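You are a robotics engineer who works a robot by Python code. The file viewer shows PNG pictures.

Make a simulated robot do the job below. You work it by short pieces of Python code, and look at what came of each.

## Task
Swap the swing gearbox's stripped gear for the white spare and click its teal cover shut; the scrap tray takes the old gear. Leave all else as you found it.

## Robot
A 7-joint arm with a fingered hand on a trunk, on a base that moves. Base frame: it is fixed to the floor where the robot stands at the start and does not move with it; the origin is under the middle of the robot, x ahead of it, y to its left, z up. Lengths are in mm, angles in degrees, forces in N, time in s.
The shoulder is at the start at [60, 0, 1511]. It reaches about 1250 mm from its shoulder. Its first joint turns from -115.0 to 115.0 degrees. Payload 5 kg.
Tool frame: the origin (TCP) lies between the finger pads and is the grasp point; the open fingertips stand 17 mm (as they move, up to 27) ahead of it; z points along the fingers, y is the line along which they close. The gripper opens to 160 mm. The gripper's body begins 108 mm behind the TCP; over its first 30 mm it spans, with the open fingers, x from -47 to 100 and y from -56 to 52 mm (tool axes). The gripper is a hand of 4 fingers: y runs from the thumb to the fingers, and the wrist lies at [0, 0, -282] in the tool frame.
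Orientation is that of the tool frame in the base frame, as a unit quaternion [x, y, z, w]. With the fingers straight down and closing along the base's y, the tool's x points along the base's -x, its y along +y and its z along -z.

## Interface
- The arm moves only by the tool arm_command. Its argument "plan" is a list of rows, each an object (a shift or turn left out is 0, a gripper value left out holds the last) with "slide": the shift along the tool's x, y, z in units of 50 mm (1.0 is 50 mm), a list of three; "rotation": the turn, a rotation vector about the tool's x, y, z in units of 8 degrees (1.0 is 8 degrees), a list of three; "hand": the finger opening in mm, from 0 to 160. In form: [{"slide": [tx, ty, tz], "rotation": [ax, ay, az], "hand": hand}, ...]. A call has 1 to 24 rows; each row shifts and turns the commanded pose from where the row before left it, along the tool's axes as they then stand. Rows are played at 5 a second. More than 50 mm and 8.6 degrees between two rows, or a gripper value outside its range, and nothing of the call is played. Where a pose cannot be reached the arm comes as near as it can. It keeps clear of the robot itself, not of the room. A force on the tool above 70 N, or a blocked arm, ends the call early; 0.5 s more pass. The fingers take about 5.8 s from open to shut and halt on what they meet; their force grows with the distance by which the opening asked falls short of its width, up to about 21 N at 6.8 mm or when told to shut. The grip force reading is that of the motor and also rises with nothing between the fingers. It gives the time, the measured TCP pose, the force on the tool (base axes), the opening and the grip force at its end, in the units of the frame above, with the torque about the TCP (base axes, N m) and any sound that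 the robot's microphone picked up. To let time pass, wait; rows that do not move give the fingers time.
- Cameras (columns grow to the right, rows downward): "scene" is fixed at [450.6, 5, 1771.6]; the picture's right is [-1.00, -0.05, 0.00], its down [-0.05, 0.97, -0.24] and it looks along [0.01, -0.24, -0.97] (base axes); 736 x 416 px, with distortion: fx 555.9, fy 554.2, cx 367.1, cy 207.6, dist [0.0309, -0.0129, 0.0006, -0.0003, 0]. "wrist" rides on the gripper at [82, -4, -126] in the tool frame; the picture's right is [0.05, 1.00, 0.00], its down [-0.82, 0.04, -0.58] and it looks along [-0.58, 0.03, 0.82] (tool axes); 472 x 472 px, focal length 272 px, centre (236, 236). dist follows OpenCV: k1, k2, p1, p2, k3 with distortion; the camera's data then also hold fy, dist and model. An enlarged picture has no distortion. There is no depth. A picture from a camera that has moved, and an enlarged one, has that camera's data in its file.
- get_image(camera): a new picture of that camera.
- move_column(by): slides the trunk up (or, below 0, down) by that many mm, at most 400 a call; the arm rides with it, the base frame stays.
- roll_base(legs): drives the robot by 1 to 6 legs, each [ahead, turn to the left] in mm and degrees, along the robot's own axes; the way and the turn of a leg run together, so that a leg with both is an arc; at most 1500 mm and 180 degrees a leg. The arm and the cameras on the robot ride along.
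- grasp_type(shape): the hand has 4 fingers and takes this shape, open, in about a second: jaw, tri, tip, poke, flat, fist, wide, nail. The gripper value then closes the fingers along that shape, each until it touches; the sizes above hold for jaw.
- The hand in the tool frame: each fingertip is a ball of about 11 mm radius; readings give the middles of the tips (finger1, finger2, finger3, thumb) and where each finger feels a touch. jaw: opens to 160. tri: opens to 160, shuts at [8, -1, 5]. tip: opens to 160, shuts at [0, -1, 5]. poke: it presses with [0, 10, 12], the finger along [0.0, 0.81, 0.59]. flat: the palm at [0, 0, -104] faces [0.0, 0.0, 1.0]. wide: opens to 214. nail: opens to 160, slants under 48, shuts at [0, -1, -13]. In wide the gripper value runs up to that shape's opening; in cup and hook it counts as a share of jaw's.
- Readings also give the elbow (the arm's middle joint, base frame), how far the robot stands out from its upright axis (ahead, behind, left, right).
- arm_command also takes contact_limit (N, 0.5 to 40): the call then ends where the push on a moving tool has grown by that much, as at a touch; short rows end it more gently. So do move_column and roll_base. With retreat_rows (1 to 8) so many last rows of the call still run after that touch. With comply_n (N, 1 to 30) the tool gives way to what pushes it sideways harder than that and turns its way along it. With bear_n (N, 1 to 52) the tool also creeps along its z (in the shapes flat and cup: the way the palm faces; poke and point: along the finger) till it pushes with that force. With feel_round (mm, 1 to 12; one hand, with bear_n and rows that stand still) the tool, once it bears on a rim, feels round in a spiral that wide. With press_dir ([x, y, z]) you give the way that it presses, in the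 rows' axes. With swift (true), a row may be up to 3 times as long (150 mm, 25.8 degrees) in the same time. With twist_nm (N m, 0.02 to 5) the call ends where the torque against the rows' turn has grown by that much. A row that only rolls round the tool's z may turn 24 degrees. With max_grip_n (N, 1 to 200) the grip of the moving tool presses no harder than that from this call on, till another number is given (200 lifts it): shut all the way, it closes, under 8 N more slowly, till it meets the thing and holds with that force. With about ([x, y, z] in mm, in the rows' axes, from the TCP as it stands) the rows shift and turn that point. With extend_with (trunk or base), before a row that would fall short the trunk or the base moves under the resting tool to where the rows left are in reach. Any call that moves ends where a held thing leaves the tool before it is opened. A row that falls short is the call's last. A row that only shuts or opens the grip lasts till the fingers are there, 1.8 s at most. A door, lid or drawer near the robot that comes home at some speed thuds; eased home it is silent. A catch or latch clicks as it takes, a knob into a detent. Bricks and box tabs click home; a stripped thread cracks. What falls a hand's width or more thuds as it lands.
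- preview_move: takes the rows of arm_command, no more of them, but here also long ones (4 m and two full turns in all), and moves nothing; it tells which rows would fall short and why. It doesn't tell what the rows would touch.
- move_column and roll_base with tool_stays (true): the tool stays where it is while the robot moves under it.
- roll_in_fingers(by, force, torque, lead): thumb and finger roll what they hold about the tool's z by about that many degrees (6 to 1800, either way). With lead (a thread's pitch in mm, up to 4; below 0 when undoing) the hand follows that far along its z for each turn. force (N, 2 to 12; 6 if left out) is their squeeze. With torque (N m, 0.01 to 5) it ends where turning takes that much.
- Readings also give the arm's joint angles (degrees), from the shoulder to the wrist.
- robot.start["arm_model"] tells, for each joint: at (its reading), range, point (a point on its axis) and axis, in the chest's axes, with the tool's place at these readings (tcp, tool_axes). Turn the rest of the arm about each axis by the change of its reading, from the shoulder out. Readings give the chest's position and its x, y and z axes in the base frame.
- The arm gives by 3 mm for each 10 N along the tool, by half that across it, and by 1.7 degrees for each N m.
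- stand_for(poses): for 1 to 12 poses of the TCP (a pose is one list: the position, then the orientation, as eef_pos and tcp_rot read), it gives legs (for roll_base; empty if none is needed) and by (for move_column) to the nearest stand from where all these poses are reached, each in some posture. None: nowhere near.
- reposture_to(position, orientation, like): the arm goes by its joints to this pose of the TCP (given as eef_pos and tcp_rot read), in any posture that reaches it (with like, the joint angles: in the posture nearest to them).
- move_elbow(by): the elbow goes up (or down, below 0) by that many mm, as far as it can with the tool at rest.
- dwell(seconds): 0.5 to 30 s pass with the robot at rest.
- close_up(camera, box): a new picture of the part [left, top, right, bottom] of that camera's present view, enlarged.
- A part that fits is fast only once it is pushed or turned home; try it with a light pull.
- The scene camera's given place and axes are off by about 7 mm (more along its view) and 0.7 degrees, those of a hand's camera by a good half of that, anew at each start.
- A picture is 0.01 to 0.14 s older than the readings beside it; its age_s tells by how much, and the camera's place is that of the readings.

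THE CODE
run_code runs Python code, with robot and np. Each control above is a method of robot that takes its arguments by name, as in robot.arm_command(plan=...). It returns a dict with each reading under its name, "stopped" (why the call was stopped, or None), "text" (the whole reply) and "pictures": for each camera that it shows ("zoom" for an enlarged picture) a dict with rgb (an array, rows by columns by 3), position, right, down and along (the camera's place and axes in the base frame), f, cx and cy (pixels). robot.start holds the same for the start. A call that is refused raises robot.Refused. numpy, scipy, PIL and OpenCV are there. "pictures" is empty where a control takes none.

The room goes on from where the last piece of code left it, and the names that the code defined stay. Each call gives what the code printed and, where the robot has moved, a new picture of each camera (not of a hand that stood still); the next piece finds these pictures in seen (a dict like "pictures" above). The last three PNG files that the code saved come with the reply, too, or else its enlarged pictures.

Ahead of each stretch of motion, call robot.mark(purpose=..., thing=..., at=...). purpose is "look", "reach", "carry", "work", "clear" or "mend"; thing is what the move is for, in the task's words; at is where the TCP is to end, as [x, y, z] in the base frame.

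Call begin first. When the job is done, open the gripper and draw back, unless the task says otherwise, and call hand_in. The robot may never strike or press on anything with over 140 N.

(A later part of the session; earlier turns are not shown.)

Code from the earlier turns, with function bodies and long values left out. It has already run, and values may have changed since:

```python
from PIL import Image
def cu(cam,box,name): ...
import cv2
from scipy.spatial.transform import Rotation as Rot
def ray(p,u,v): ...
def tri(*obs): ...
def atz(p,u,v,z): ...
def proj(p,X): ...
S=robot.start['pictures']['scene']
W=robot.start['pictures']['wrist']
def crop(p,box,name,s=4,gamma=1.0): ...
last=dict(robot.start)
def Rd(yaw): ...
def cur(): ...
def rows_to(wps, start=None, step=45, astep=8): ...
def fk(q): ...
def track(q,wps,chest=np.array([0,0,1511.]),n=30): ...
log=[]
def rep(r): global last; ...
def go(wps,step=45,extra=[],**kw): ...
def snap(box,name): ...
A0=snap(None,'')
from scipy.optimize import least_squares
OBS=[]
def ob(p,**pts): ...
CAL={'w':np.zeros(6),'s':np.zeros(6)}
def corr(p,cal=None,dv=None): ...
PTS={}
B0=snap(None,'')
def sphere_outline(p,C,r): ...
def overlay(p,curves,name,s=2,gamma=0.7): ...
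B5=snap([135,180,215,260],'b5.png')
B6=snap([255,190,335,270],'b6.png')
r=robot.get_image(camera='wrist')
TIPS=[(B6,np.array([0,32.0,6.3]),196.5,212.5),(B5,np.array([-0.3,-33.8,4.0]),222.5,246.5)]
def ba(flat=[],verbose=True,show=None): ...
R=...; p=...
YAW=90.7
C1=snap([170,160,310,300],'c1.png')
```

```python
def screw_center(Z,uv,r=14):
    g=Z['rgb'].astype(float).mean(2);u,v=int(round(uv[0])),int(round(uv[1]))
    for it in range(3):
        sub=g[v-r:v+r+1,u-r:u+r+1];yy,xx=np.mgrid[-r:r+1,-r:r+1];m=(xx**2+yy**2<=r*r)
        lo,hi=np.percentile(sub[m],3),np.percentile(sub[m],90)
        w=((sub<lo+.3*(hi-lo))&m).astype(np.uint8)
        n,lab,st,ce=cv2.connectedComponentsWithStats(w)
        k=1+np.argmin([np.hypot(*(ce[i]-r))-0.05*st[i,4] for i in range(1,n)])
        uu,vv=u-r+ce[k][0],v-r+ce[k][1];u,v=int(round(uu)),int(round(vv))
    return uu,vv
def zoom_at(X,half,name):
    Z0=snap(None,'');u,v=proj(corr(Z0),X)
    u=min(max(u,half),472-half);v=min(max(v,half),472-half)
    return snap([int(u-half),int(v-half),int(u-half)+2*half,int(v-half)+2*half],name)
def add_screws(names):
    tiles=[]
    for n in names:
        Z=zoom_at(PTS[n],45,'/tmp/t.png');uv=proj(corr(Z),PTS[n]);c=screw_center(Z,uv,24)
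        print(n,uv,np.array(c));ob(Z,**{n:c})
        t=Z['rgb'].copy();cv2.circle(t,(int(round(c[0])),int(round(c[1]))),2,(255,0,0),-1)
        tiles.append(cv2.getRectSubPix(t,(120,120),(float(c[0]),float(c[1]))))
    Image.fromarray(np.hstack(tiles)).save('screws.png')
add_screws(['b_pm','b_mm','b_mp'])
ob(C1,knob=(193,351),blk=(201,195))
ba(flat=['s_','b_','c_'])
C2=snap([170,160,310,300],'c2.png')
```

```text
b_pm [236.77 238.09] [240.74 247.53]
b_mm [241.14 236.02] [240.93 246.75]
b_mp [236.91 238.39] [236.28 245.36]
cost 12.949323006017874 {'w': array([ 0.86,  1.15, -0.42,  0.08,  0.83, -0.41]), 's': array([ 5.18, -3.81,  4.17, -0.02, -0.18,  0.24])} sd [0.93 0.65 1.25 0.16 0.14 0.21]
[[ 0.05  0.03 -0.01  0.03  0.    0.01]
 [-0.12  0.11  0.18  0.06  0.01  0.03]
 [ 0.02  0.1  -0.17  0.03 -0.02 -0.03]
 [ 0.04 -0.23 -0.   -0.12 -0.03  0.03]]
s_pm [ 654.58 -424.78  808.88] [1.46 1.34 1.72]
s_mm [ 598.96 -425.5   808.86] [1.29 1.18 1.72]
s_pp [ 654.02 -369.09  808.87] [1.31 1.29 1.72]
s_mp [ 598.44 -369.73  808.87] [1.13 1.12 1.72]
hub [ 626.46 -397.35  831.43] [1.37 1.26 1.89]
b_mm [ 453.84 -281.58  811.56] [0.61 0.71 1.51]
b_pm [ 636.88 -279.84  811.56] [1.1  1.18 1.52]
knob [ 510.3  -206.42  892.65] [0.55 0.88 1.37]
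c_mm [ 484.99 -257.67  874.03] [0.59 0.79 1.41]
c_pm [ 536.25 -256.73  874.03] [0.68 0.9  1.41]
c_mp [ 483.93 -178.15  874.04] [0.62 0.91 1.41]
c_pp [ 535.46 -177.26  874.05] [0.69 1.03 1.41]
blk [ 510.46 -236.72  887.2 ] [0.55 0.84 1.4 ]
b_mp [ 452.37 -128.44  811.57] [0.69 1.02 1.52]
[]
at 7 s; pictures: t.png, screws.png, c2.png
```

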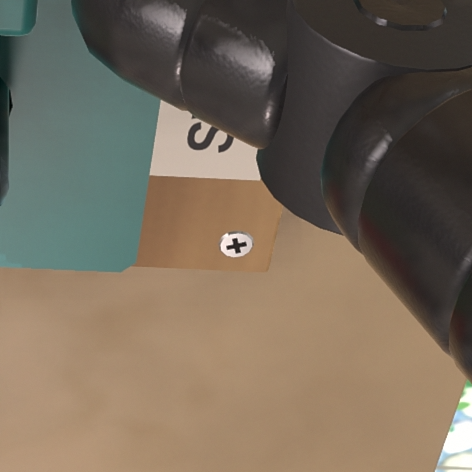

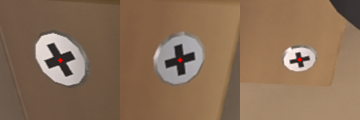

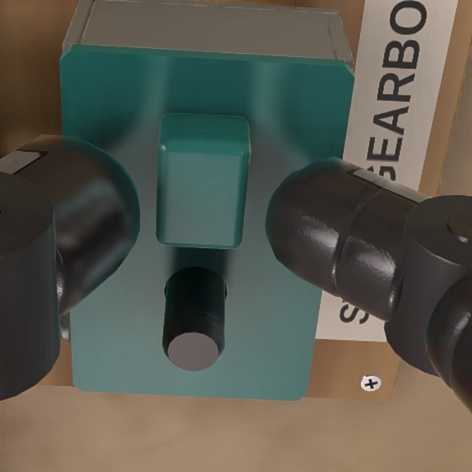

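```python
go([([509.5,-236.2,887.5],Rd(YAW),None,1.5)],contact_limit=3)
C3=snap([170,160,310,300],'c3.png')
```

```text
t: 9.0
eef_pos: [509.4, -236.3, 893.7]
tcp_rot: [0.711, -0.703, -0.002, 0.002]
force: [0.6, -0.6, 1.6]
moment: [-0.02, 0.01, -0.03]
gripper_width: 28.4
finger_force: 0.0
shape: tip
fingertips: [[30.4, 124.9, -15.6], [-0.2, 24.0, 5.5], [-30.4, 124.3, -14.0], [-0.1, -26.1, 3.9]]
touch: [-, [-1.3, 22.2, 18.3], -, -]
joint angles: [23.1, 70.6, -4.8, 112.0, -61.5, -4.9, -144.0]
elbow: [506.9, -196.5, 1636.0]
joints allow a turn about the tool's z of: [360.0, -70.0]
trunk travel left (down, up): [-866.0, 124.0]
robot x, y, heading: [-1.8, -2.7, 0.1]
stands out: [605.0, 310.0, 350.0, 350.0]
chest position: [0.7, -0.8, 1510.9]
chest axes: [[1.0, 0.0, -0.0001], [0.0, 1.0, 0.0], [0.0001, 0.0, 1.0]]
stopped in row 5: the force on the tool changed by as much as was asked; the commanded pose now lies on the row's line, as far along as the tool got
at 9 s; pictures: scene, wrist, c3.png
```

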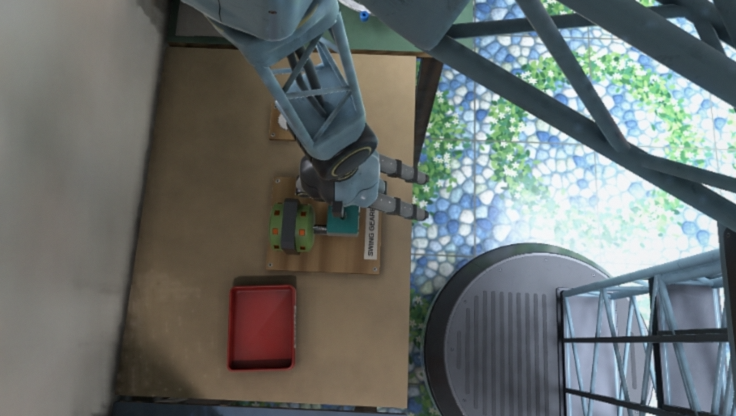

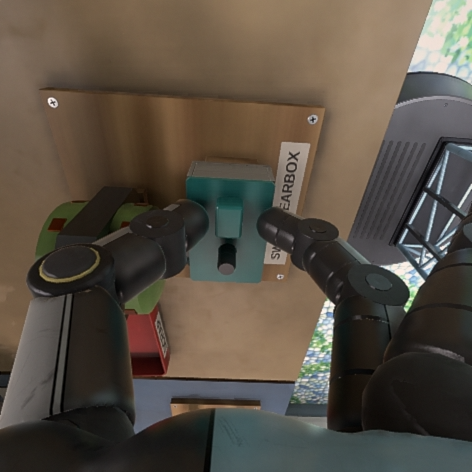

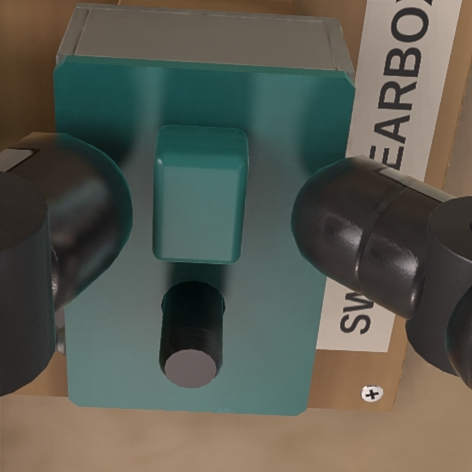

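```python
def Rg(yaw): return Rd(yaw)*Rot.from_euler('x',-2,degrees=True)
still=lambda n,h=None:[({'hand':h} if h is not None else {'slide':[0,0,0]}) for _ in range(n)]
go([([509.6,-236.3,893.3],Rg(YAW),0)],extra=still(3,0),max_grip_n=16)
C4=snap([170,160,310,300],'c4.png')
```

```text
t: 10.3
eef_pos: [506.7, -237.5, 895.1]
tcp_rot: [0.712, -0.702, -0.01, 0.012]
force: [-2.0, -0.1, 5.4]
mean force: [-1.0, 0.45, 4.31]
moment: [-0.01, 0.15, 0.01]
gripper_width: 14.7
finger_force: 8.6
shape: tip
fingertips: [[30.4, 124.9, -15.6], [0.1, 15.0, 7.7], [-30.4, 124.3, -14.0], [-0.1, -29.0, 5.3]]
touch: [-, [-0.8, 12.5, 19.5], -, [-1.3, -30.8, 18.4]]
joint angles: [26.0, 70.4, -1.4, 111.4, -63.1, -0.4, -144.1]
elbow: [493.5, -212.8, 1634.9]
joints allow a turn about the tool's z of: [360.0, -120.0]
trunk travel left (down, up): [-866.0, 124.0]
robot x, y, heading: [-1.8, -2.7, 0.1]
stands out: [601.0, 310.0, 350.0, 350.0]
chest position: [0.2, -0.8, 1511.0]
chest axes: [[1.0, -0.0001, 0.0003], [0.0001, 1.0, 0.0], [-0.0003, 0.0, 1.0]]
at 10 s; pictures: scene, wrist, c4.png
```

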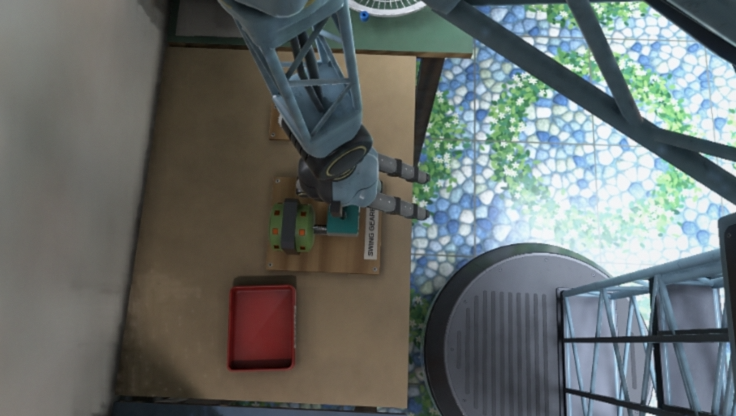

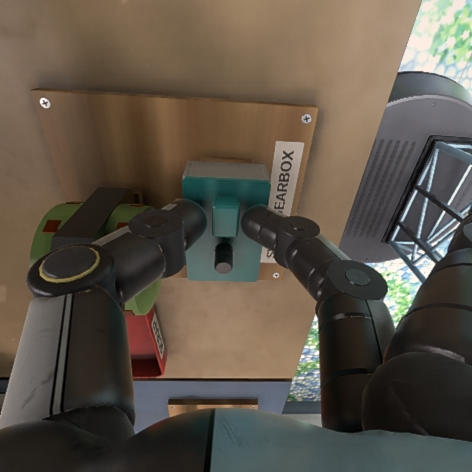

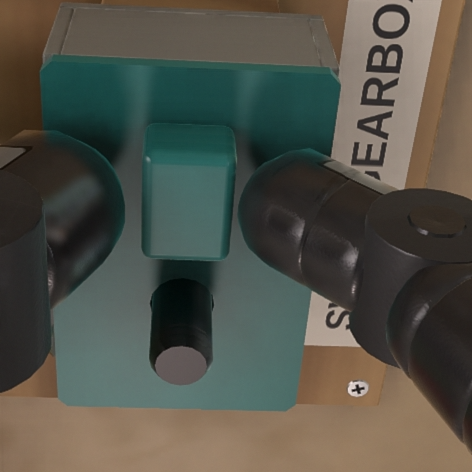

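```python
def rel(ds,h=None,extra=[],**kw):
    R=cur()[1];rows=[]
    for d in ds:
        row={'slide':[float(x) for x in R.inv().apply(d)/50]}
        if h is not None: row['hand']=h
        rows.append(row)
    return rep(robot.arm_command(plan=rows+extra,**kw))
def rep(r):
    global last
    last=r;log.append(r)
    print('\n'.join(l for l in r['text'].split('\n') if not l.startswith(('elbow','trunk','robot x','stands','chest','shape'))));print()
    return r
rel([[0.8,0.5,1.0]],extra=still(3))
C5=snap([170,160,310,300],'c5.png')
```

```text
t: 11.6
eef_pos: [508.0, -236.5, 892.5]
tcp_rot: [0.711, -0.703, -0.009, 0.009]
force: [-3.4, -1.8, 0.0]
mean force: [-2.66, -1.49, 1.31]
moment: [-0.05, -0.16, 0.01]
gripper_width: 15.3
finger_force: 15.8
fingertips: [[29.7, 100.2, 2.0], [0.0, 12.8, 6.2], [-29.5, 100.5, 2.4], [0.5, -26.0, 4.2]]
touch: [-, [-0.4, 5.5, 7.3], -, [1.6, -28.4, 18.8]]
joint angles: [25.4, 70.5, -2.0, 111.3, -62.8, -1.2, -143.9]
joints allow a turn about the tool's z of: [360.0, -130.0]
at 12 s; pictures: scene, wrist, c5.png
```

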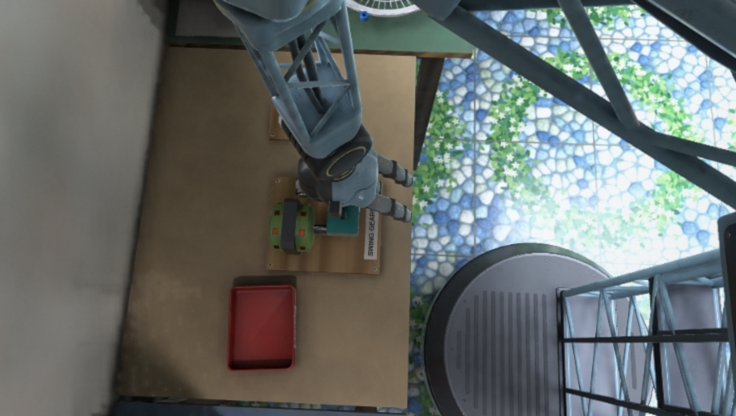

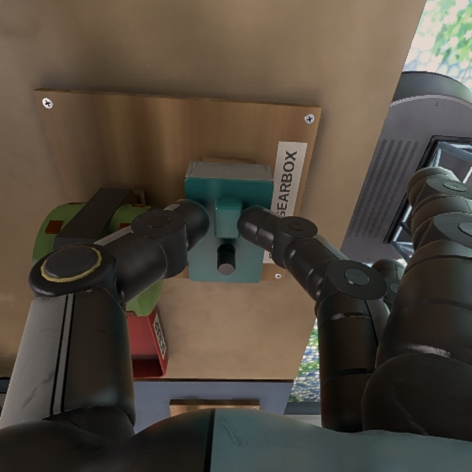

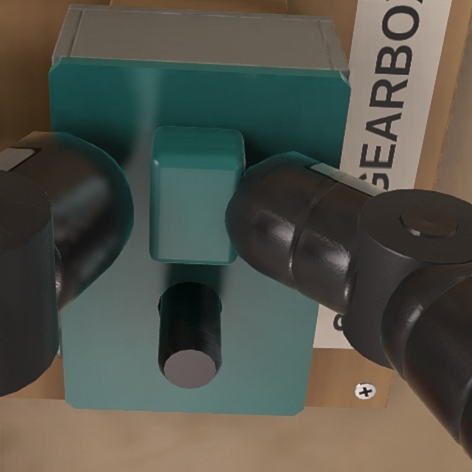

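```python
robot.mark(purpose='mend',thing='teal cover',at=[509,-236.3,895])
rep(robot.arm_command(plan=[{'hand':21},{'slide':[0,0,-3/50]},{'hand':21}]))
C5=snap([170,160,310,300],'c5.png')
```

```text
t: 13.9
eef_pos: [508.6, -237.2, 896.2]
tcp_rot: [0.711, -0.703, -0.011, 0.011]
force: [0.4, 0.2, 0.0]
moment: [0.03, 0.0, 0.03]
gripper_width: 16.9
finger_force: 0.1
fingertips: [[29.7, 94.0, 4.0], [0.1, 15.9, 5.6], [-29.6, 97.5, 4.2], [0.6, -24.8, 3.3]]
touch: [-, [0.3, 5.8, 8.6], -, -]
joint angles: [26.4, 70.1, -0.9, 111.4, -63.3, 0.1, -144.1]
joints allow a turn about the tool's z of: [360.0, -130.0]
at 14 s; pictures: scene, wrist, c5.png
```

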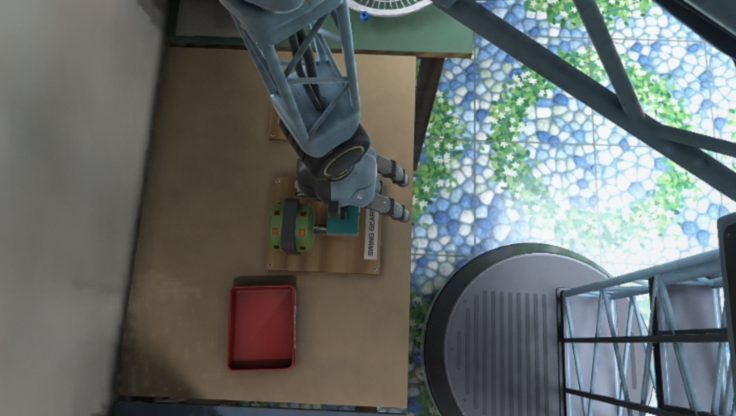

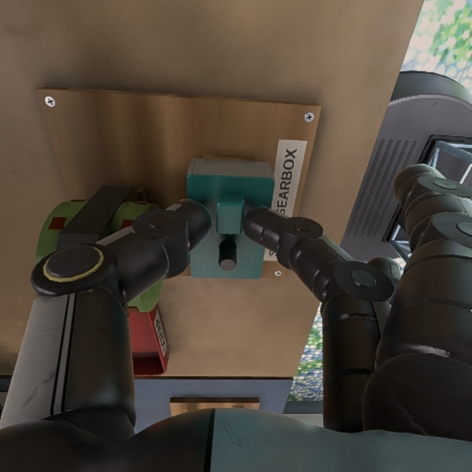

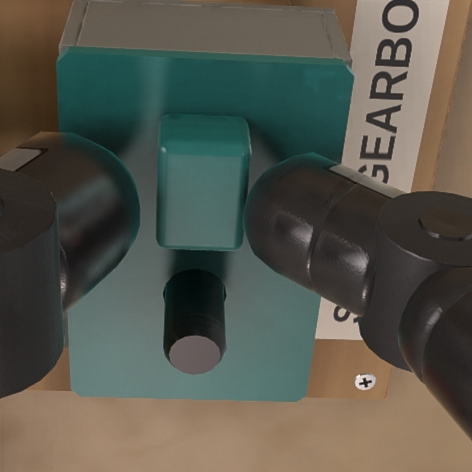

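```python
robot.mark(purpose='reach',thing='teal cover',at=[507.5,-236.5,893.7])
rel([[-1.3,0.6,-2.5]],extra=still(3,0),max_grip_n=16)
C5=snap([170,160,310,300],'c5.png')
```

```text
t: 15.8
eef_pos: [510.0, -237.2, 894.4]
tcp_rot: [0.711, -0.703, -0.009, 0.01]
force: [0.9, -1.3, 2.9]
mean force: [1.16, -1.16, 2.28]
moment: [-0.02, -0.07, 0.0]
gripper_width: 11.8
finger_force: 15.9
fingertips: [[30.6, 102.4, 0.4], [-0.2, 12.4, 6.2], [-29.6, 99.7, 1.4], [-0.5, -18.9, 4.7]]
touch: [-, [0.5, 5.9, 6.4], -, [-0.1, -11.8, 8.4]]
joint angles: [25.7, 70.4, -1.6, 111.4, -63.1, -0.7, -143.8]
joints allow a turn about the tool's z of: [360.0, -60.0]
at 16 s; pictures: scene, wrist, c5.png
```

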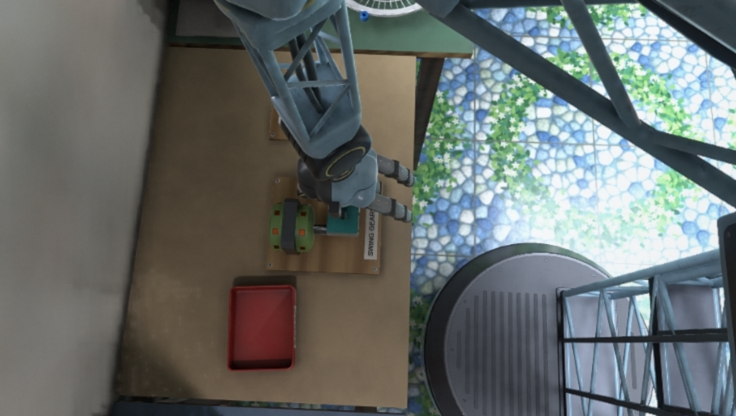

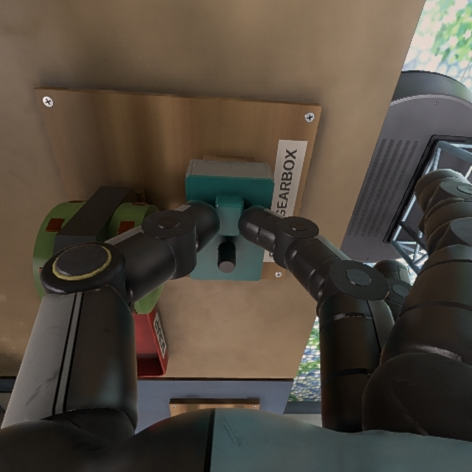

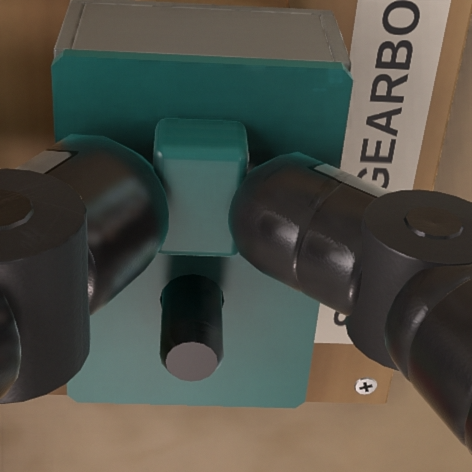

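```python
cover_grasp=cur();C5ref=C5
robot.mark(purpose='work',thing='teal cover',at=[510,-237,904])
rel([[0,0,1.5]]*7,contact_limit=24)
D1=snap([170,160,310,300],'d1.png')
```

```text
t: 17.6
eef_pos: [509.1, -236.3, 904.8]
tcp_rot: [0.711, -0.703, -0.011, 0.012]
force: [-0.5, 0.4, 0.2]
moment: [0.02, 0.01, -0.01]
gripper_width: 11.7
finger_force: 15.8
fingertips: [[30.5, 95.1, 4.3], [-0.2, 12.4, 6.2], [-29.9, 93.5, 5.3], [-0.5, -18.9, 4.7]]
touch: [-, [-0.3, 5.5, 5.6], -, [0.1, -11.4, 5.8]]
joint angles: [26.7, 69.2, -0.5, 112.1, -63.6, 0.5, -144.0]
joints allow a turn about the tool's z of: [360.0, -130.0]
heard: pop
at 18 s; pictures: scene, wrist, d1.png
```

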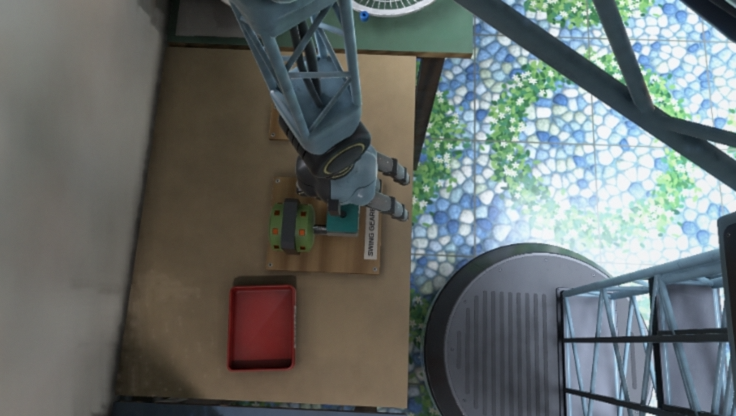

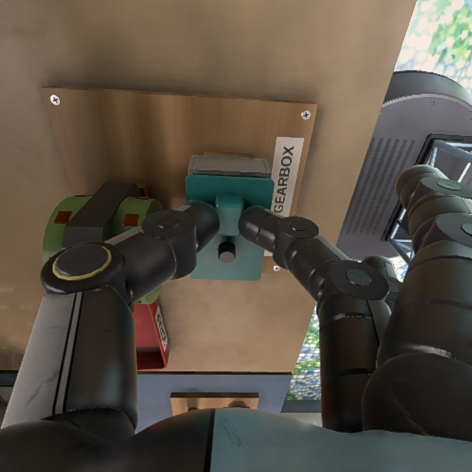

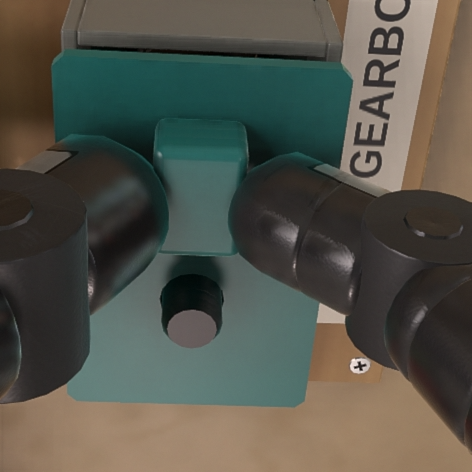

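```python
Sc=corr(S)
print([atz(Sc,*uv,799.5) for uv in[(415.5,57),(413,160),(410,300)]])
robot.mark(purpose='carry',thing='teal cover',at=[452,-372,825])
go([([509.3,-236.5,922],Rg(YAW),None,6),([505,-245,935],Rg(YAW),None,16),([465,-345,925],Rg(YAW),None,36),([452,-372,890],Rg(YAW),None,25),([452,-372,850],Rg(YAW),None,20)])
E1=snap([170,140,310,300],'e1.png')
z8=cu('scene',[315,180,372,242],'z8.png')
```

```text
[array([ 395.74, -547.68,  799.5 ]), array([ 392.88, -336.95,  799.5 ]), array([388.92, -80.09, 799.5 ])]
t: 20.7
eef_pos: [451.6, -371.6, 849.1]
tcp_rot: [0.711, -0.703, -0.011, 0.012]
force: [0.4, -0.4, -0.1]
moment: [0.03, 0.0, -0.02]
gripper_width: 11.7
finger_force: 16.1
fingertips: [[30.5, 95.1, 4.3], [-0.2, 12.4, 6.2], [-29.9, 93.5, 5.3], [-0.5, -18.9, 4.7]]
touch: [-, [0.7, 6.6, 6.1], -, [0.4, -11.5, 5.7]]
joint angles: [48.2, 76.2, 5.9, 103.1, -74.4, 7.4, -153.0]
joints allow a turn about the tool's z of: [360.0, -20.0]
at 21 s; pictures: scene, wrist, e1.png, z8.png
```

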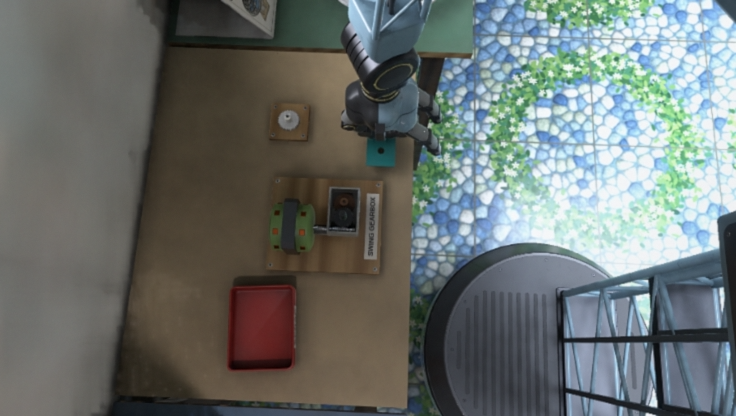

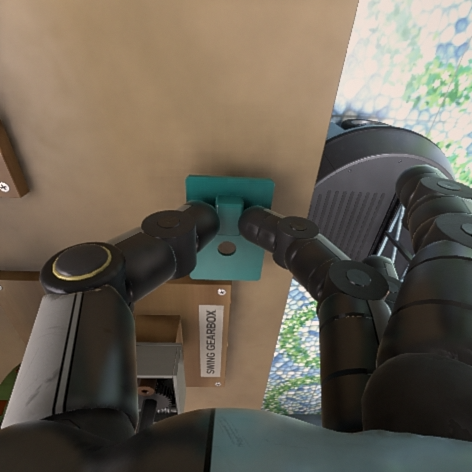

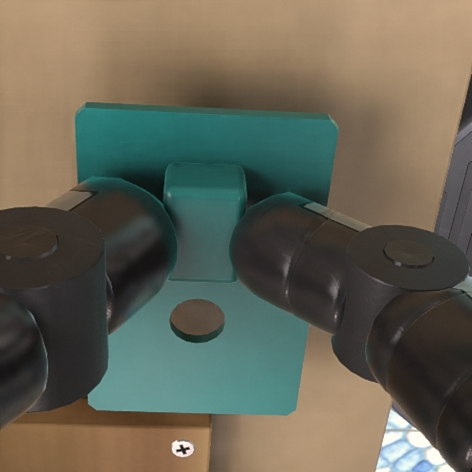

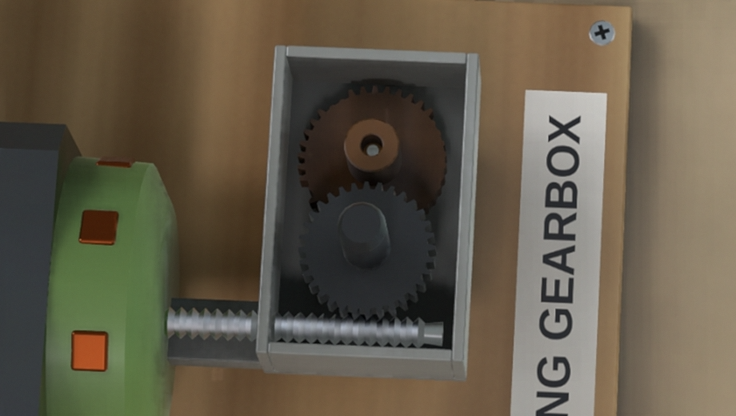

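```python
def bright(p,name,g=0.5,s=1):
    a=((p['rgb']/255.)**g*255).astype(np.uint8)
    if s!=1: a=cv2.resize(a,None,fx=s,fy=s,interpolation=cv2.INTER_CUBIC)
    Image.fromarray(a).save(name)
E2=snap([120,335,200,415],'e2.png');bright(E2,'e2.png',.5,2)
add_screws(['b_mm','b_mp','s_mp'])
robot.mark(purpose='carry',thing='teal cover',at=[452,-372,823])
rel([[0,0,-5]]*3+[[0,0,-2]]*9,contact_limit=3)
E3=snap([170,140,310,300],'e3.png')
z8=cu('scene',[322,184,366,238],'z8.png');bright(z8,'z8.png',.5,2)
bright(E2,'e2.png',.5,2)
```

```text
b_mm [236.28 237.45] [235.71 232.35]
b_mp [239.79 238.14] [241.35 233.07]
Traceback (most recent call last):
  File "code23", line 7, in <module>
    add_screws(['b_mm','b_mp','s_mp'])
    ~~~~~~~~~~^^^^^^^^^^^^^^^^^^^^^^^^
  File "code15", line 19, in add_screws
    Z=zoom_at(PTS[n],45,'/tmp/t.png');uv=proj(corr(Z),PTS[n]);c=screw_center(Z,uv,24)
                                                                ~~~~~~~~~~~~^^^^^^^^^
  File "code15", line 6, in screw_center
    lo,hi=np.percentile(sub[m],3),np.percentile(sub[m],90)
                        ~~~^^^
IndexError: boolean index did not match indexed array along axis 1; size of axis is 0 but size of corresponding boolean axis is 49
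at 21 s; pictures: e2.png, t.png
```

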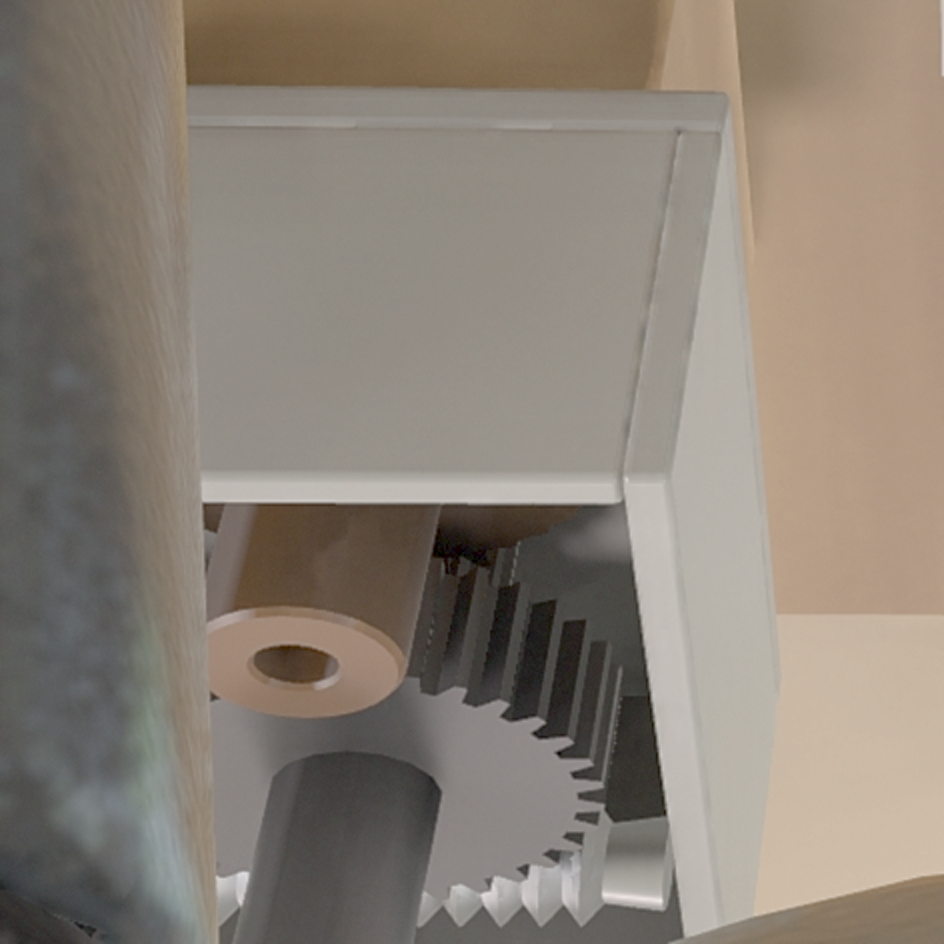

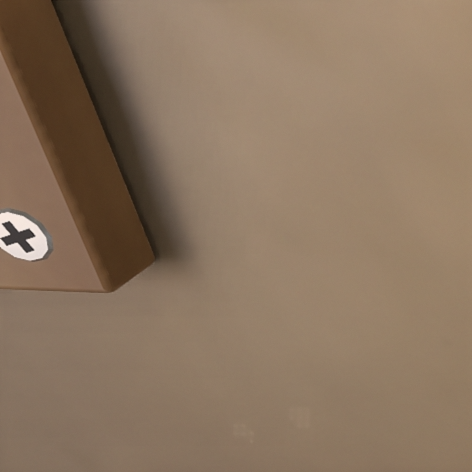

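```python
Z=zoom_at(PTS['s_mp'],45,'/tmp/t.png');ob(Z,s_mp=(17.5,236.5))
ob(E2,ohub=(293.5/2-.5,667/2-.5));ob(z8,ohub=(371,145))
ba(flat=['s_','b_','c_'])
top=atz(corr(Z),108,292,PTS['s_mp'][2]-0.8)
for z in(797,798,799,800,801): print(z,atz(corr(Z),155,260,z),top)
robot.mark(purpose='carry',thing='teal cover',at=[452,-372,823])
rel([[0,0,-5]]*3+[[0,0,-2]]*9,contact_limit=3)
E3=snap([170,140,310,300],'e3.png')
z9=cu('scene',[322,184,366,238],'z9.png');bright(z9,'z9.png',.5,2)
```

```text
cost 13.885933493007256 {'w': array([ 1.14,  1.11, -0.45,  0.13,  0.76, -0.47]), 's': array([ 4.31, -3.72,  6.1 ,  0.01, -0.22,  0.32])} sd [0.82 0.64 1.15 0.14 0.1  0.16]
[[ 0.04  0.02 -0.02  0.02  0.01  0.  ]
 [-0.16  0.09  0.16  0.04  0.02  0.05]
 [ 0.04  0.08 -0.16  0.02 -0.02 -0.01]
 [ 0.07 -0.24 -0.03 -0.13 -0.04  0.05]
 [ 0.    0.05  0.04  0.04  0.02 -0.06]]
s_pm [ 655.25 -424.75  808.82] [1.03 1.1  1.42]
s_mm [ 599.52 -425.53  808.8 ] [0.91 0.98 1.42]
s_pp [ 654.62 -368.98  808.8 ] [0.95 1.06 1.42]
s_mp [ 598.95 -369.68  808.81] [0.81 0.92 1.42]
hub [ 627.03 -397.32  831.37] [1.06 1.06 1.69]
b_mm [ 454.01 -281.64  811.16] [0.5  0.66 1.24]
b_pm [ 637.46 -279.62  811.17] [0.8  0.94 1.25]
knob [ 510.37 -206.29  892.46] [0.54 0.77 1.23]
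c_mm [ 485.11 -257.67  873.83] [0.54 0.72 1.25]
c_pm [ 536.47 -256.65  873.83] [0.6  0.79 1.25]
c_mp [ 483.94 -177.99  873.84] [0.61 0.81 1.25]
c_pp [ 535.58 -177.    873.85] [0.67 0.88 1.25]
blk [ 510.58 -236.65  886.98] [0.52 0.74 1.26]
b_mp [ 452.23 -128.09  811.17] [0.66 0.88 1.25]
ohub [ 510.61 -232.06  869.31] [0.58 0.88 1.26]
[]
797 [ 592.3  -361.42  797.  ] [ 591.43 -362.24  808.01]
798 [ 591.55 -361.94  798.  ] [ 591.43 -362.24  808.01]
799 [ 590.8  -362.46  799.  ] [ 591.43 -362.24  808.01]
800 [ 590.06 -362.97  800.  ] [ 591.43 -362.24  808.01]
801 [ 589.31 -363.49  801.  ] [ 591.43 -362.24  808.01]
t: 23.0
eef_pos: [453.2, -371.5, 826.6]
tcp_rot: [0.711, -0.703, -0.01, 0.011]
force: [-0.1, -0.9, 0.5]
moment: [0.01, -0.02, 0.0]
gripper_width: 11.9
finger_force: 16.0
fingertips: [[30.5, 95.1, 4.3], [-0.2, 12.4, 6.2], [-29.9, 93.5, 5.3], [-0.5, -18.9, 4.7]]
touch: [-, [-0.4, 5.8, 6.4], -, [0.4, -10.2, 5.6]]
joint angles: [47.3, 78.6, 5.0, 100.9, -74.8, 6.5, -152.2]
joints allow a turn about the tool's z of: [360.0, -20.0]
stopped in row 9: the force on the tool changed by as much as was asked; the commanded pose now lies on the row's line, as far along as the tool got
at 23 s; pictures: scene, wrist, t.png, e3.png, z9.png
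```

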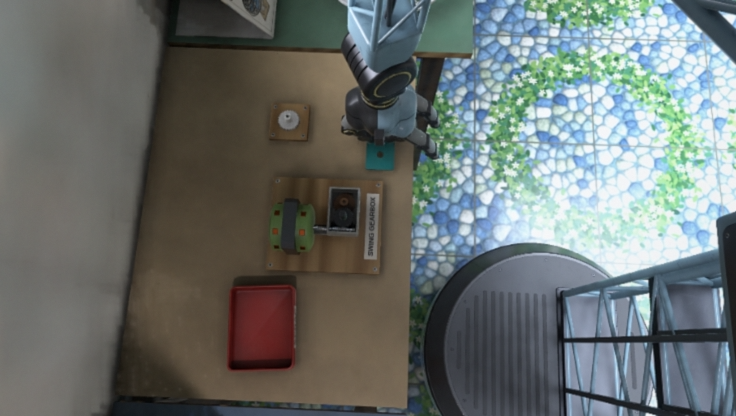

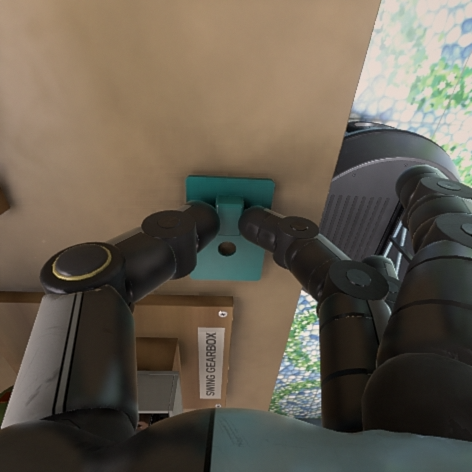

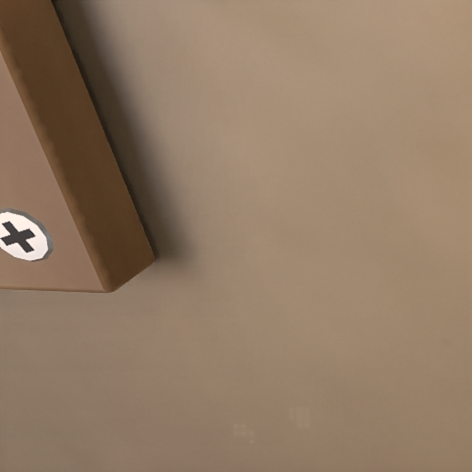

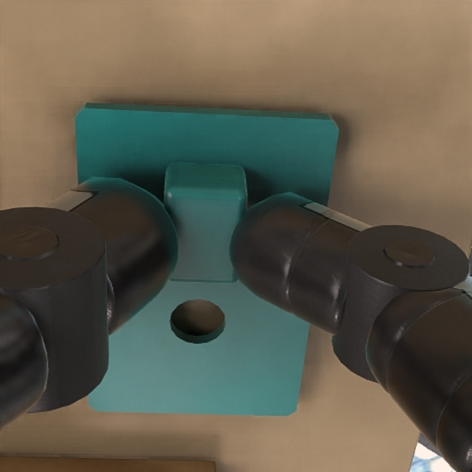

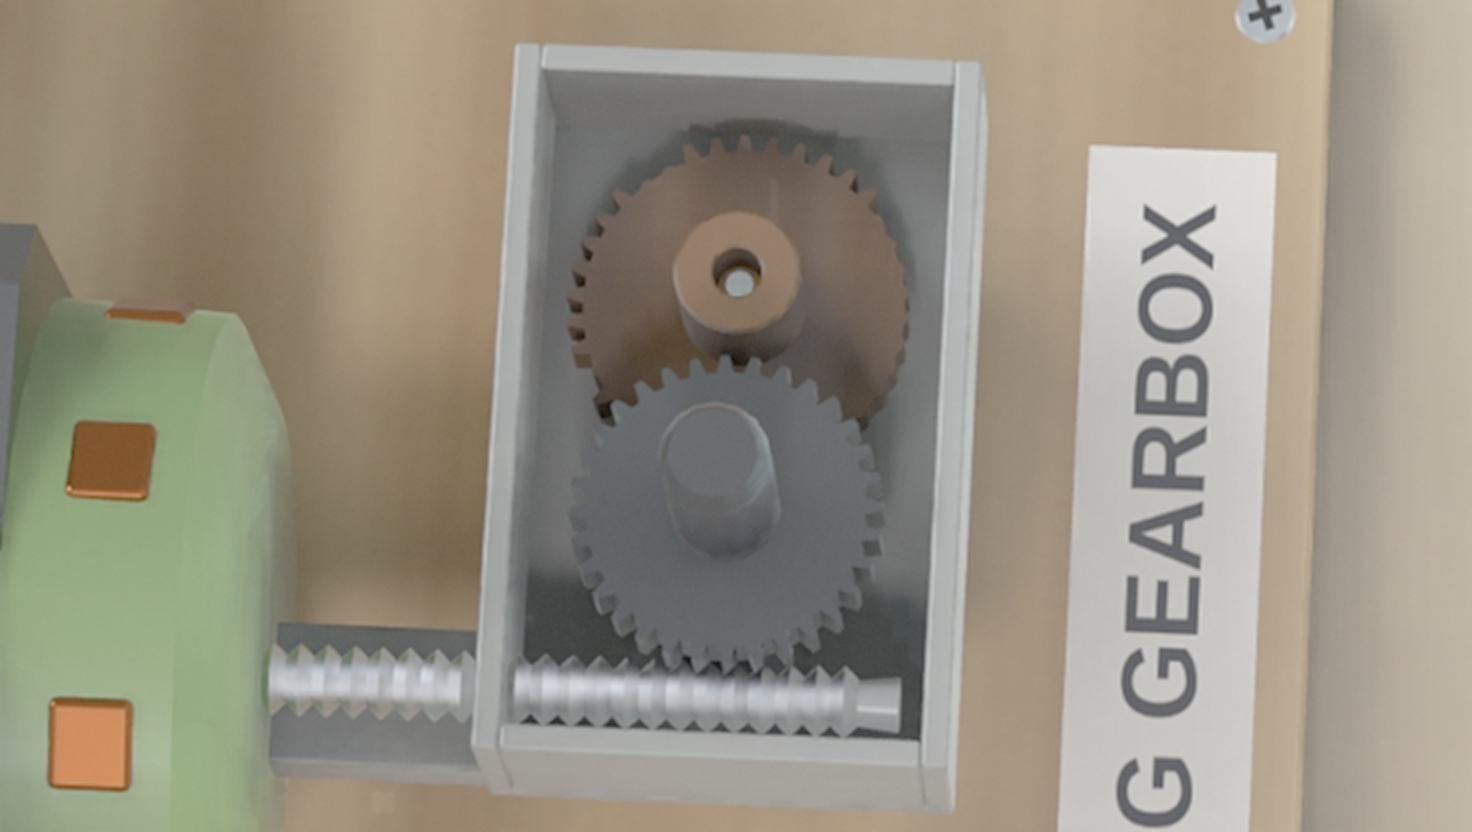

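```python
cover_park=cur()
robot.mark(purpose='clear',thing='teal cover',at=[453,-371.5,860])
rep(robot.arm_command(plan=[{'hand':30}]))
E4=snap([170,140,310,300],'e4.png')
robot.mark(purpose='reach',thing='dark gear over the stripped gear',at=[509,-206.3,893])
go([([453.2,-371.5,860],Rg(YAW),30,17),([465,-340,905],Rg(YAW),30,30),([500,-235,932],Rg(YAW),30,40),([508.5,-208,928],Rg(YAW),30,15),([508.5,-206.3,920],Rg(YAW),30,15)])
F1=snap([180,120,290,230],'f1.png');bright(F1,'f1.png',.55,2)
z10=cu('scene',[355,115,405,178],'z10.png')
```

```text
t: 25.1
eef_pos: [453.2, -371.6, 826.6]
tcp_rot: [0.711, -0.703, -0.01, 0.011]
force: [-0.1, -0.4, -0.5]
mean force: [0.26, -0.16, 0.52]
moment: [-0.01, 0.0, 0.04]
gripper_width: 31.3
finger_force: 0.0
fingertips: [[30.5, 122.5, -13.5], [0.4, 25.8, 5.7], [-29.8, 125.0, -15.0], [0.0, -28.0, 3.6]]
joint angles: [47.3, 78.6, 5.0, 100.9, -74.8, 6.5, -152.2]
joints allow a turn about the tool's z of: [360.0, -20.0]

t: 27.7
eef_pos: [509.9, -208.0, 919.7]
tcp_rot: [0.711, -0.703, -0.013, 0.011]
force: [-0.3, 0.4, 0.4]
moment: [-0.01, -0.03, -0.01]
gripper_width: 31.1
finger_force: 0.1
fingertips: [[30.5, 122.5, -13.5], [0.4, 25.8, 5.7], [-29.8, 125.0, -15.0], [0.0, -28.0, 3.6]]
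joint angles: [23.9, 67.1, -0.5, 114.8, -70.3, 0.3, -134.4]
joints allow a turn about the tool's z of: [360.0, -130.0]
at 28 s; pictures: scene, wrist, e4.png, f1.png, z10.png
```

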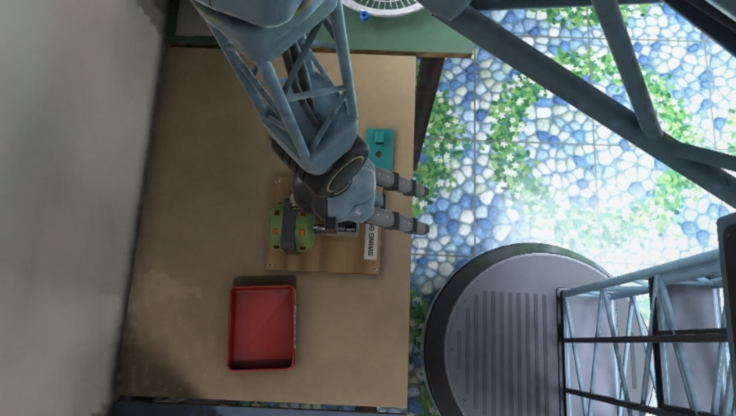

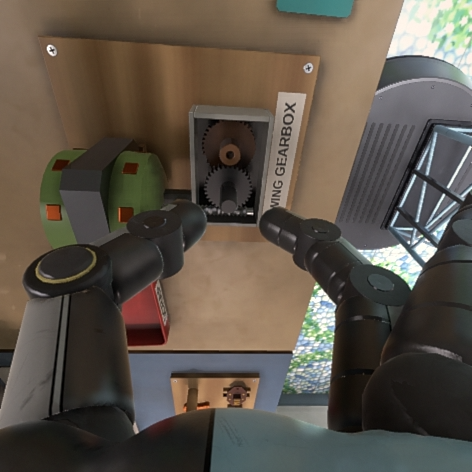

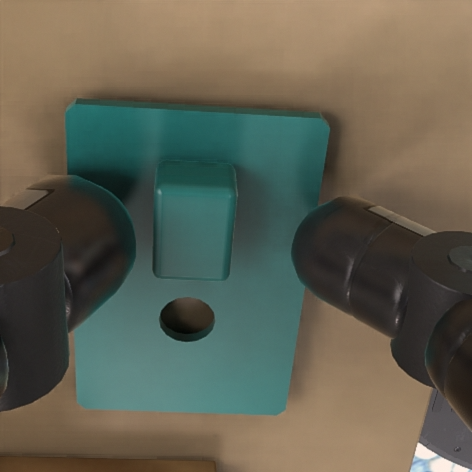

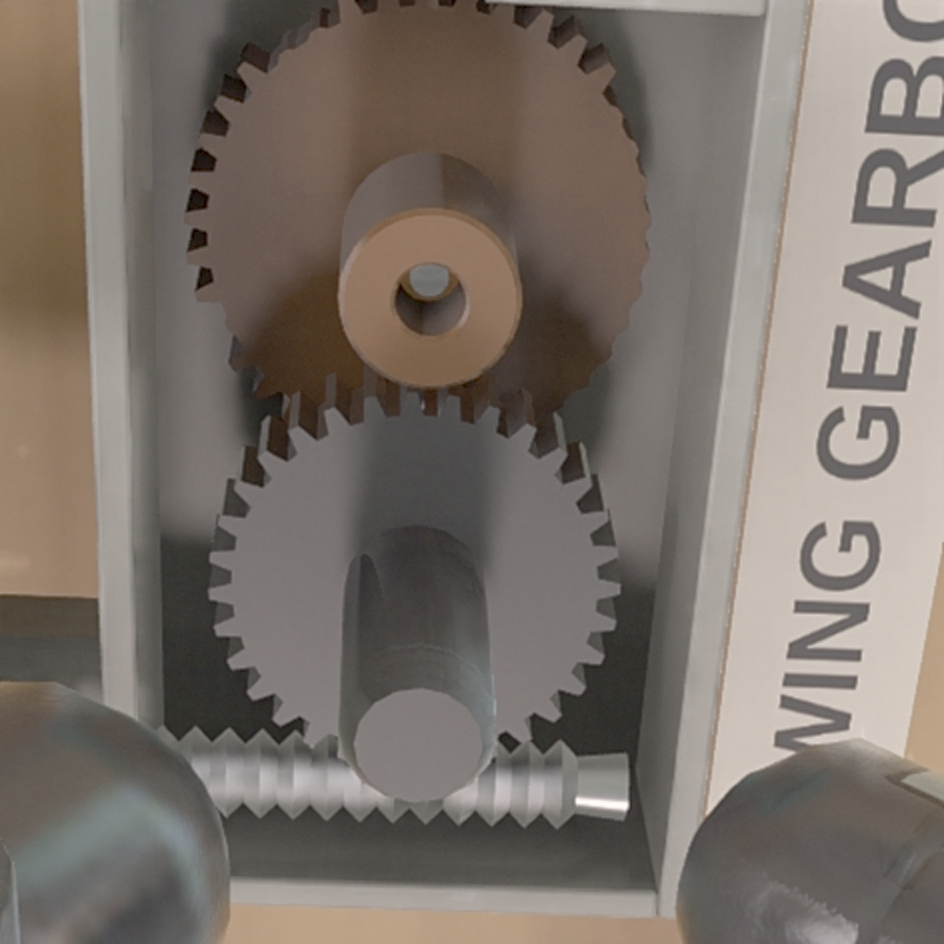

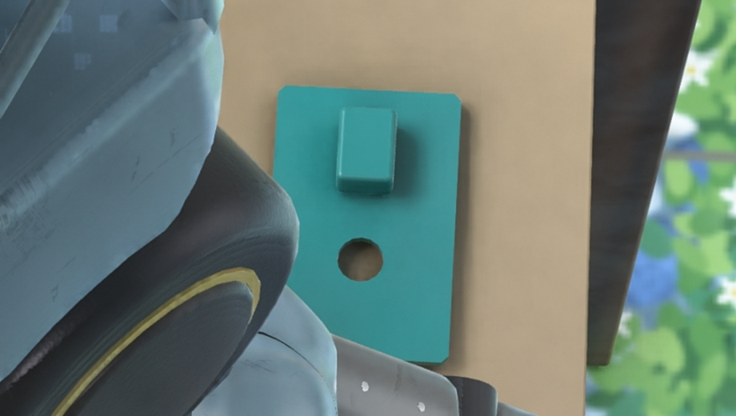

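```python
add_screws(['b_pm','b_mm'])
h=lambda u,v:(u/2-.25,v/2-.25)
ob(F1,knob=h(418,744),ohub=h(430,299))
F2=snap([170,100,300,230],'f2.png');bright(F2,'f2.png',.6,2)
```

```text
b_pm [241.14 236.73] [230.33 227.17]
b_mm [238.38 239.91] [238.65 231.02]
at 28 s; pictures: t.png, screws.png, f2.png
```

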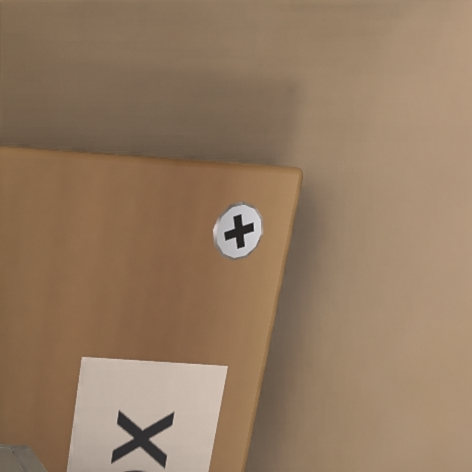

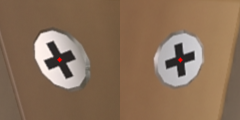

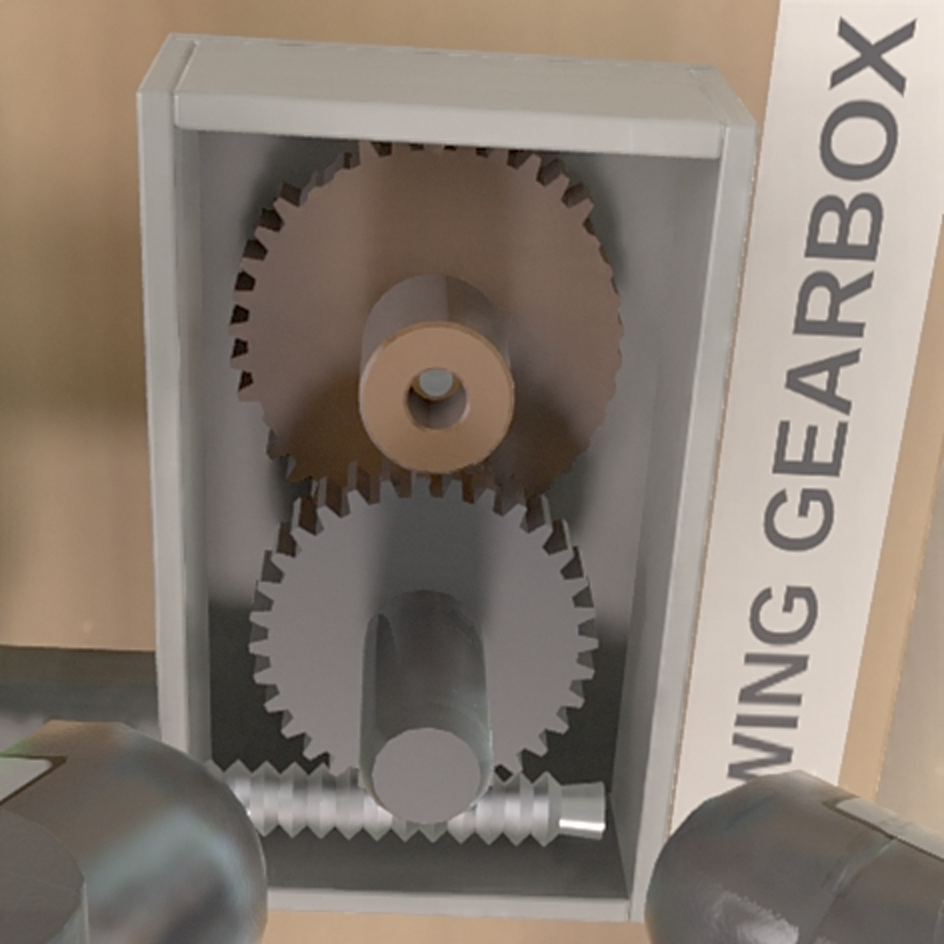

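```python
ob(F2,r_pm=h(176,127),r_mm=h(721,158),r_mp=h(632,903),pin=h(434,381),wheel=h(423,636),ogear=h(427,331))
ob(z9,r_pm=h(542,69),r_mm=h(953,86),r_mp=h(921,741),r_pp=h(501,724),pin=h(738,283),wheel=h(728,509),ogear=h(739,299),knob=h(714,449))
ob(E2,r_mm=h(624,503))
ba(flat=['s_','b_','c_','r_'])
c=corr(F2)
print('hub dia',np.linalg.norm(atz(c,359/2,397/2,PTS['ohub'][2])-atz(c,515/2,400/2,PTS['ohub'][2])))
print('bore',np.linalg.norm(atz(c,405/2,397/2,PTS['ohub'][2])-atz(c,468/2,399/2,PTS['ohub'][2])))
print('gear dia',np.linalg.norm(atz(c,230/2,330/2,PTS['ogear'][2])-atz(c,625/2,322/2,PTS['ogear'][2])))
print('wheel dia',np.linalg.norm(atz(c,248/2,632/2,PTS['wheel'][2])-atz(c,598/2,640/2,PTS['wheel'][2])))
print('pin',np.linalg.norm(atz(c,418/2,381/2,PTS['pin'][2])-atz(c,451/2,381/2,PTS['pin'][2])))
for z in(840,842,844,846): print(atz(corr(z9),556/2,125/2,z),atz(corr(E2),720/2,131/2,z))
```

```text
cost 20.578803636475055 {'w': array([ 1.47,  1.25, -0.53,  0.18,  0.68, -0.41]), 's': array([ 4.21, -4.02,  6.98,  0.02, -0.25,  0.25])} sd [0.77 0.63 1.13 0.13 0.1  0.15]
[[ 0.03  0.04 -0.03  0.04  0.03  0.01]
 [-0.15  0.07  0.18  0.03  0.02  0.04]
 [ 0.06 -0.04  0.05 -0.02 -0.05 -0.01]
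 [ 0.1  -0.37  0.18 -0.16 -0.07  0.04]
 [ 0.05  0.04  0.1   0.03  0.01 -0.07]
 [-0.1   0.28 -0.5   0.1   0.05  0.01]]
s_pm [ 655.34 -425.22  809.33] [0.98 1.06 1.39]
s_mm [ 599.57 -425.92  809.31] [0.87 0.95 1.39]
s_pp [ 654.78 -369.44  809.31] [0.9  1.02 1.39]
s_mp [ 599.03 -370.07  809.32] [0.77 0.89 1.38]
hub [ 627.11 -397.75  831.87] [1.03 1.03 1.67]
b_mm [ 454.25 -281.93  811.6 ] [0.49 0.63 1.21]
b_pm [ 637.76 -280.03  811.61] [0.75 0.9  1.22]
knob [ 510.61 -206.62  892.87] [0.5  0.72 1.2 ]
c_mm [ 485.29 -257.97  874.14] [0.53 0.7  1.23]
c_pm [ 536.67 -256.98  874.14] [0.58 0.76 1.23]
c_mp [ 484.21 -178.27  874.15] [0.58 0.77 1.23]
c_pp [ 535.87 -177.31  874.16] [0.63 0.83 1.23]
blk [ 510.77 -236.97  887.29] [0.5  0.72 1.24]
b_mp [ 452.64 -128.34  811.61] [0.61 0.83 1.22]
ohub [ 510.87 -232.48  869.75] [0.52 0.75 1.23]
r_pm [ 533.91 -254.29  870.73] [0.56 0.76 1.2 ]
r_mm [ 488.07 -254.78  870.72] [0.5  0.71 1.2 ]
r_mp [ 487.22 -180.43  870.75] [0.59 0.77 1.2 ]
pin [ 511.01 -232.46  864.55] [0.56 0.76 1.57]
wheel [ 510.53 -206.75  864.6 ] [0.57 0.78 1.49]
ogear [ 511.52 -233.58  852.93] [0.56 0.76 1.63]
[]
hub dia 14.19026958864182
bore 5.7315237281647775
gear dia 38.50419199762253
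wheel dia 35.19153433212131
pin 3.0731278651766343
[ 534.6  -256.26  840.  ] [ 486.4  -247.15  840.  ]
[ 534.43 -255.71  842.  ] [ 485.99 -250.21  842.  ]
[ 534.26 -255.17  844.  ] [ 485.59 -253.26  844.  ]
[ 534.09 -254.62  846.  ] [ 485.19 -256.31  846.  ]
at 28 s; pictures: none, as the robot has not moved
```

```python
go([([508.7,-206.2,893.0],Rg(YAW),24,10)])
G1=snap([170,140,310,300],'g1.png')
```

```text
t: 28.7
eef_pos: [507.6, -203.8, 892.1]
tcp_rot: [0.713, -0.7, -0.012, 0.015]
force: [-0.6, 0.3, 0.3]
moment: [-0.01, 0.0, 0.03]
gripper_width: 23.7
finger_force: 0.0
fingertips: [[30.0, 125.6, -14.7], [-0.3, 22.2, 6.0], [-29.8, 125.0, -15.0], [0.0, -24.9, 4.5]]
joint angles: [18.9, 70.6, -5.2, 113.0, -68.5, -4.2, -133.4]
joints allow a turn about the tool's z of: [360.0, -60.0]
at 29 s; pictures: scene, wrist, g1.png
```

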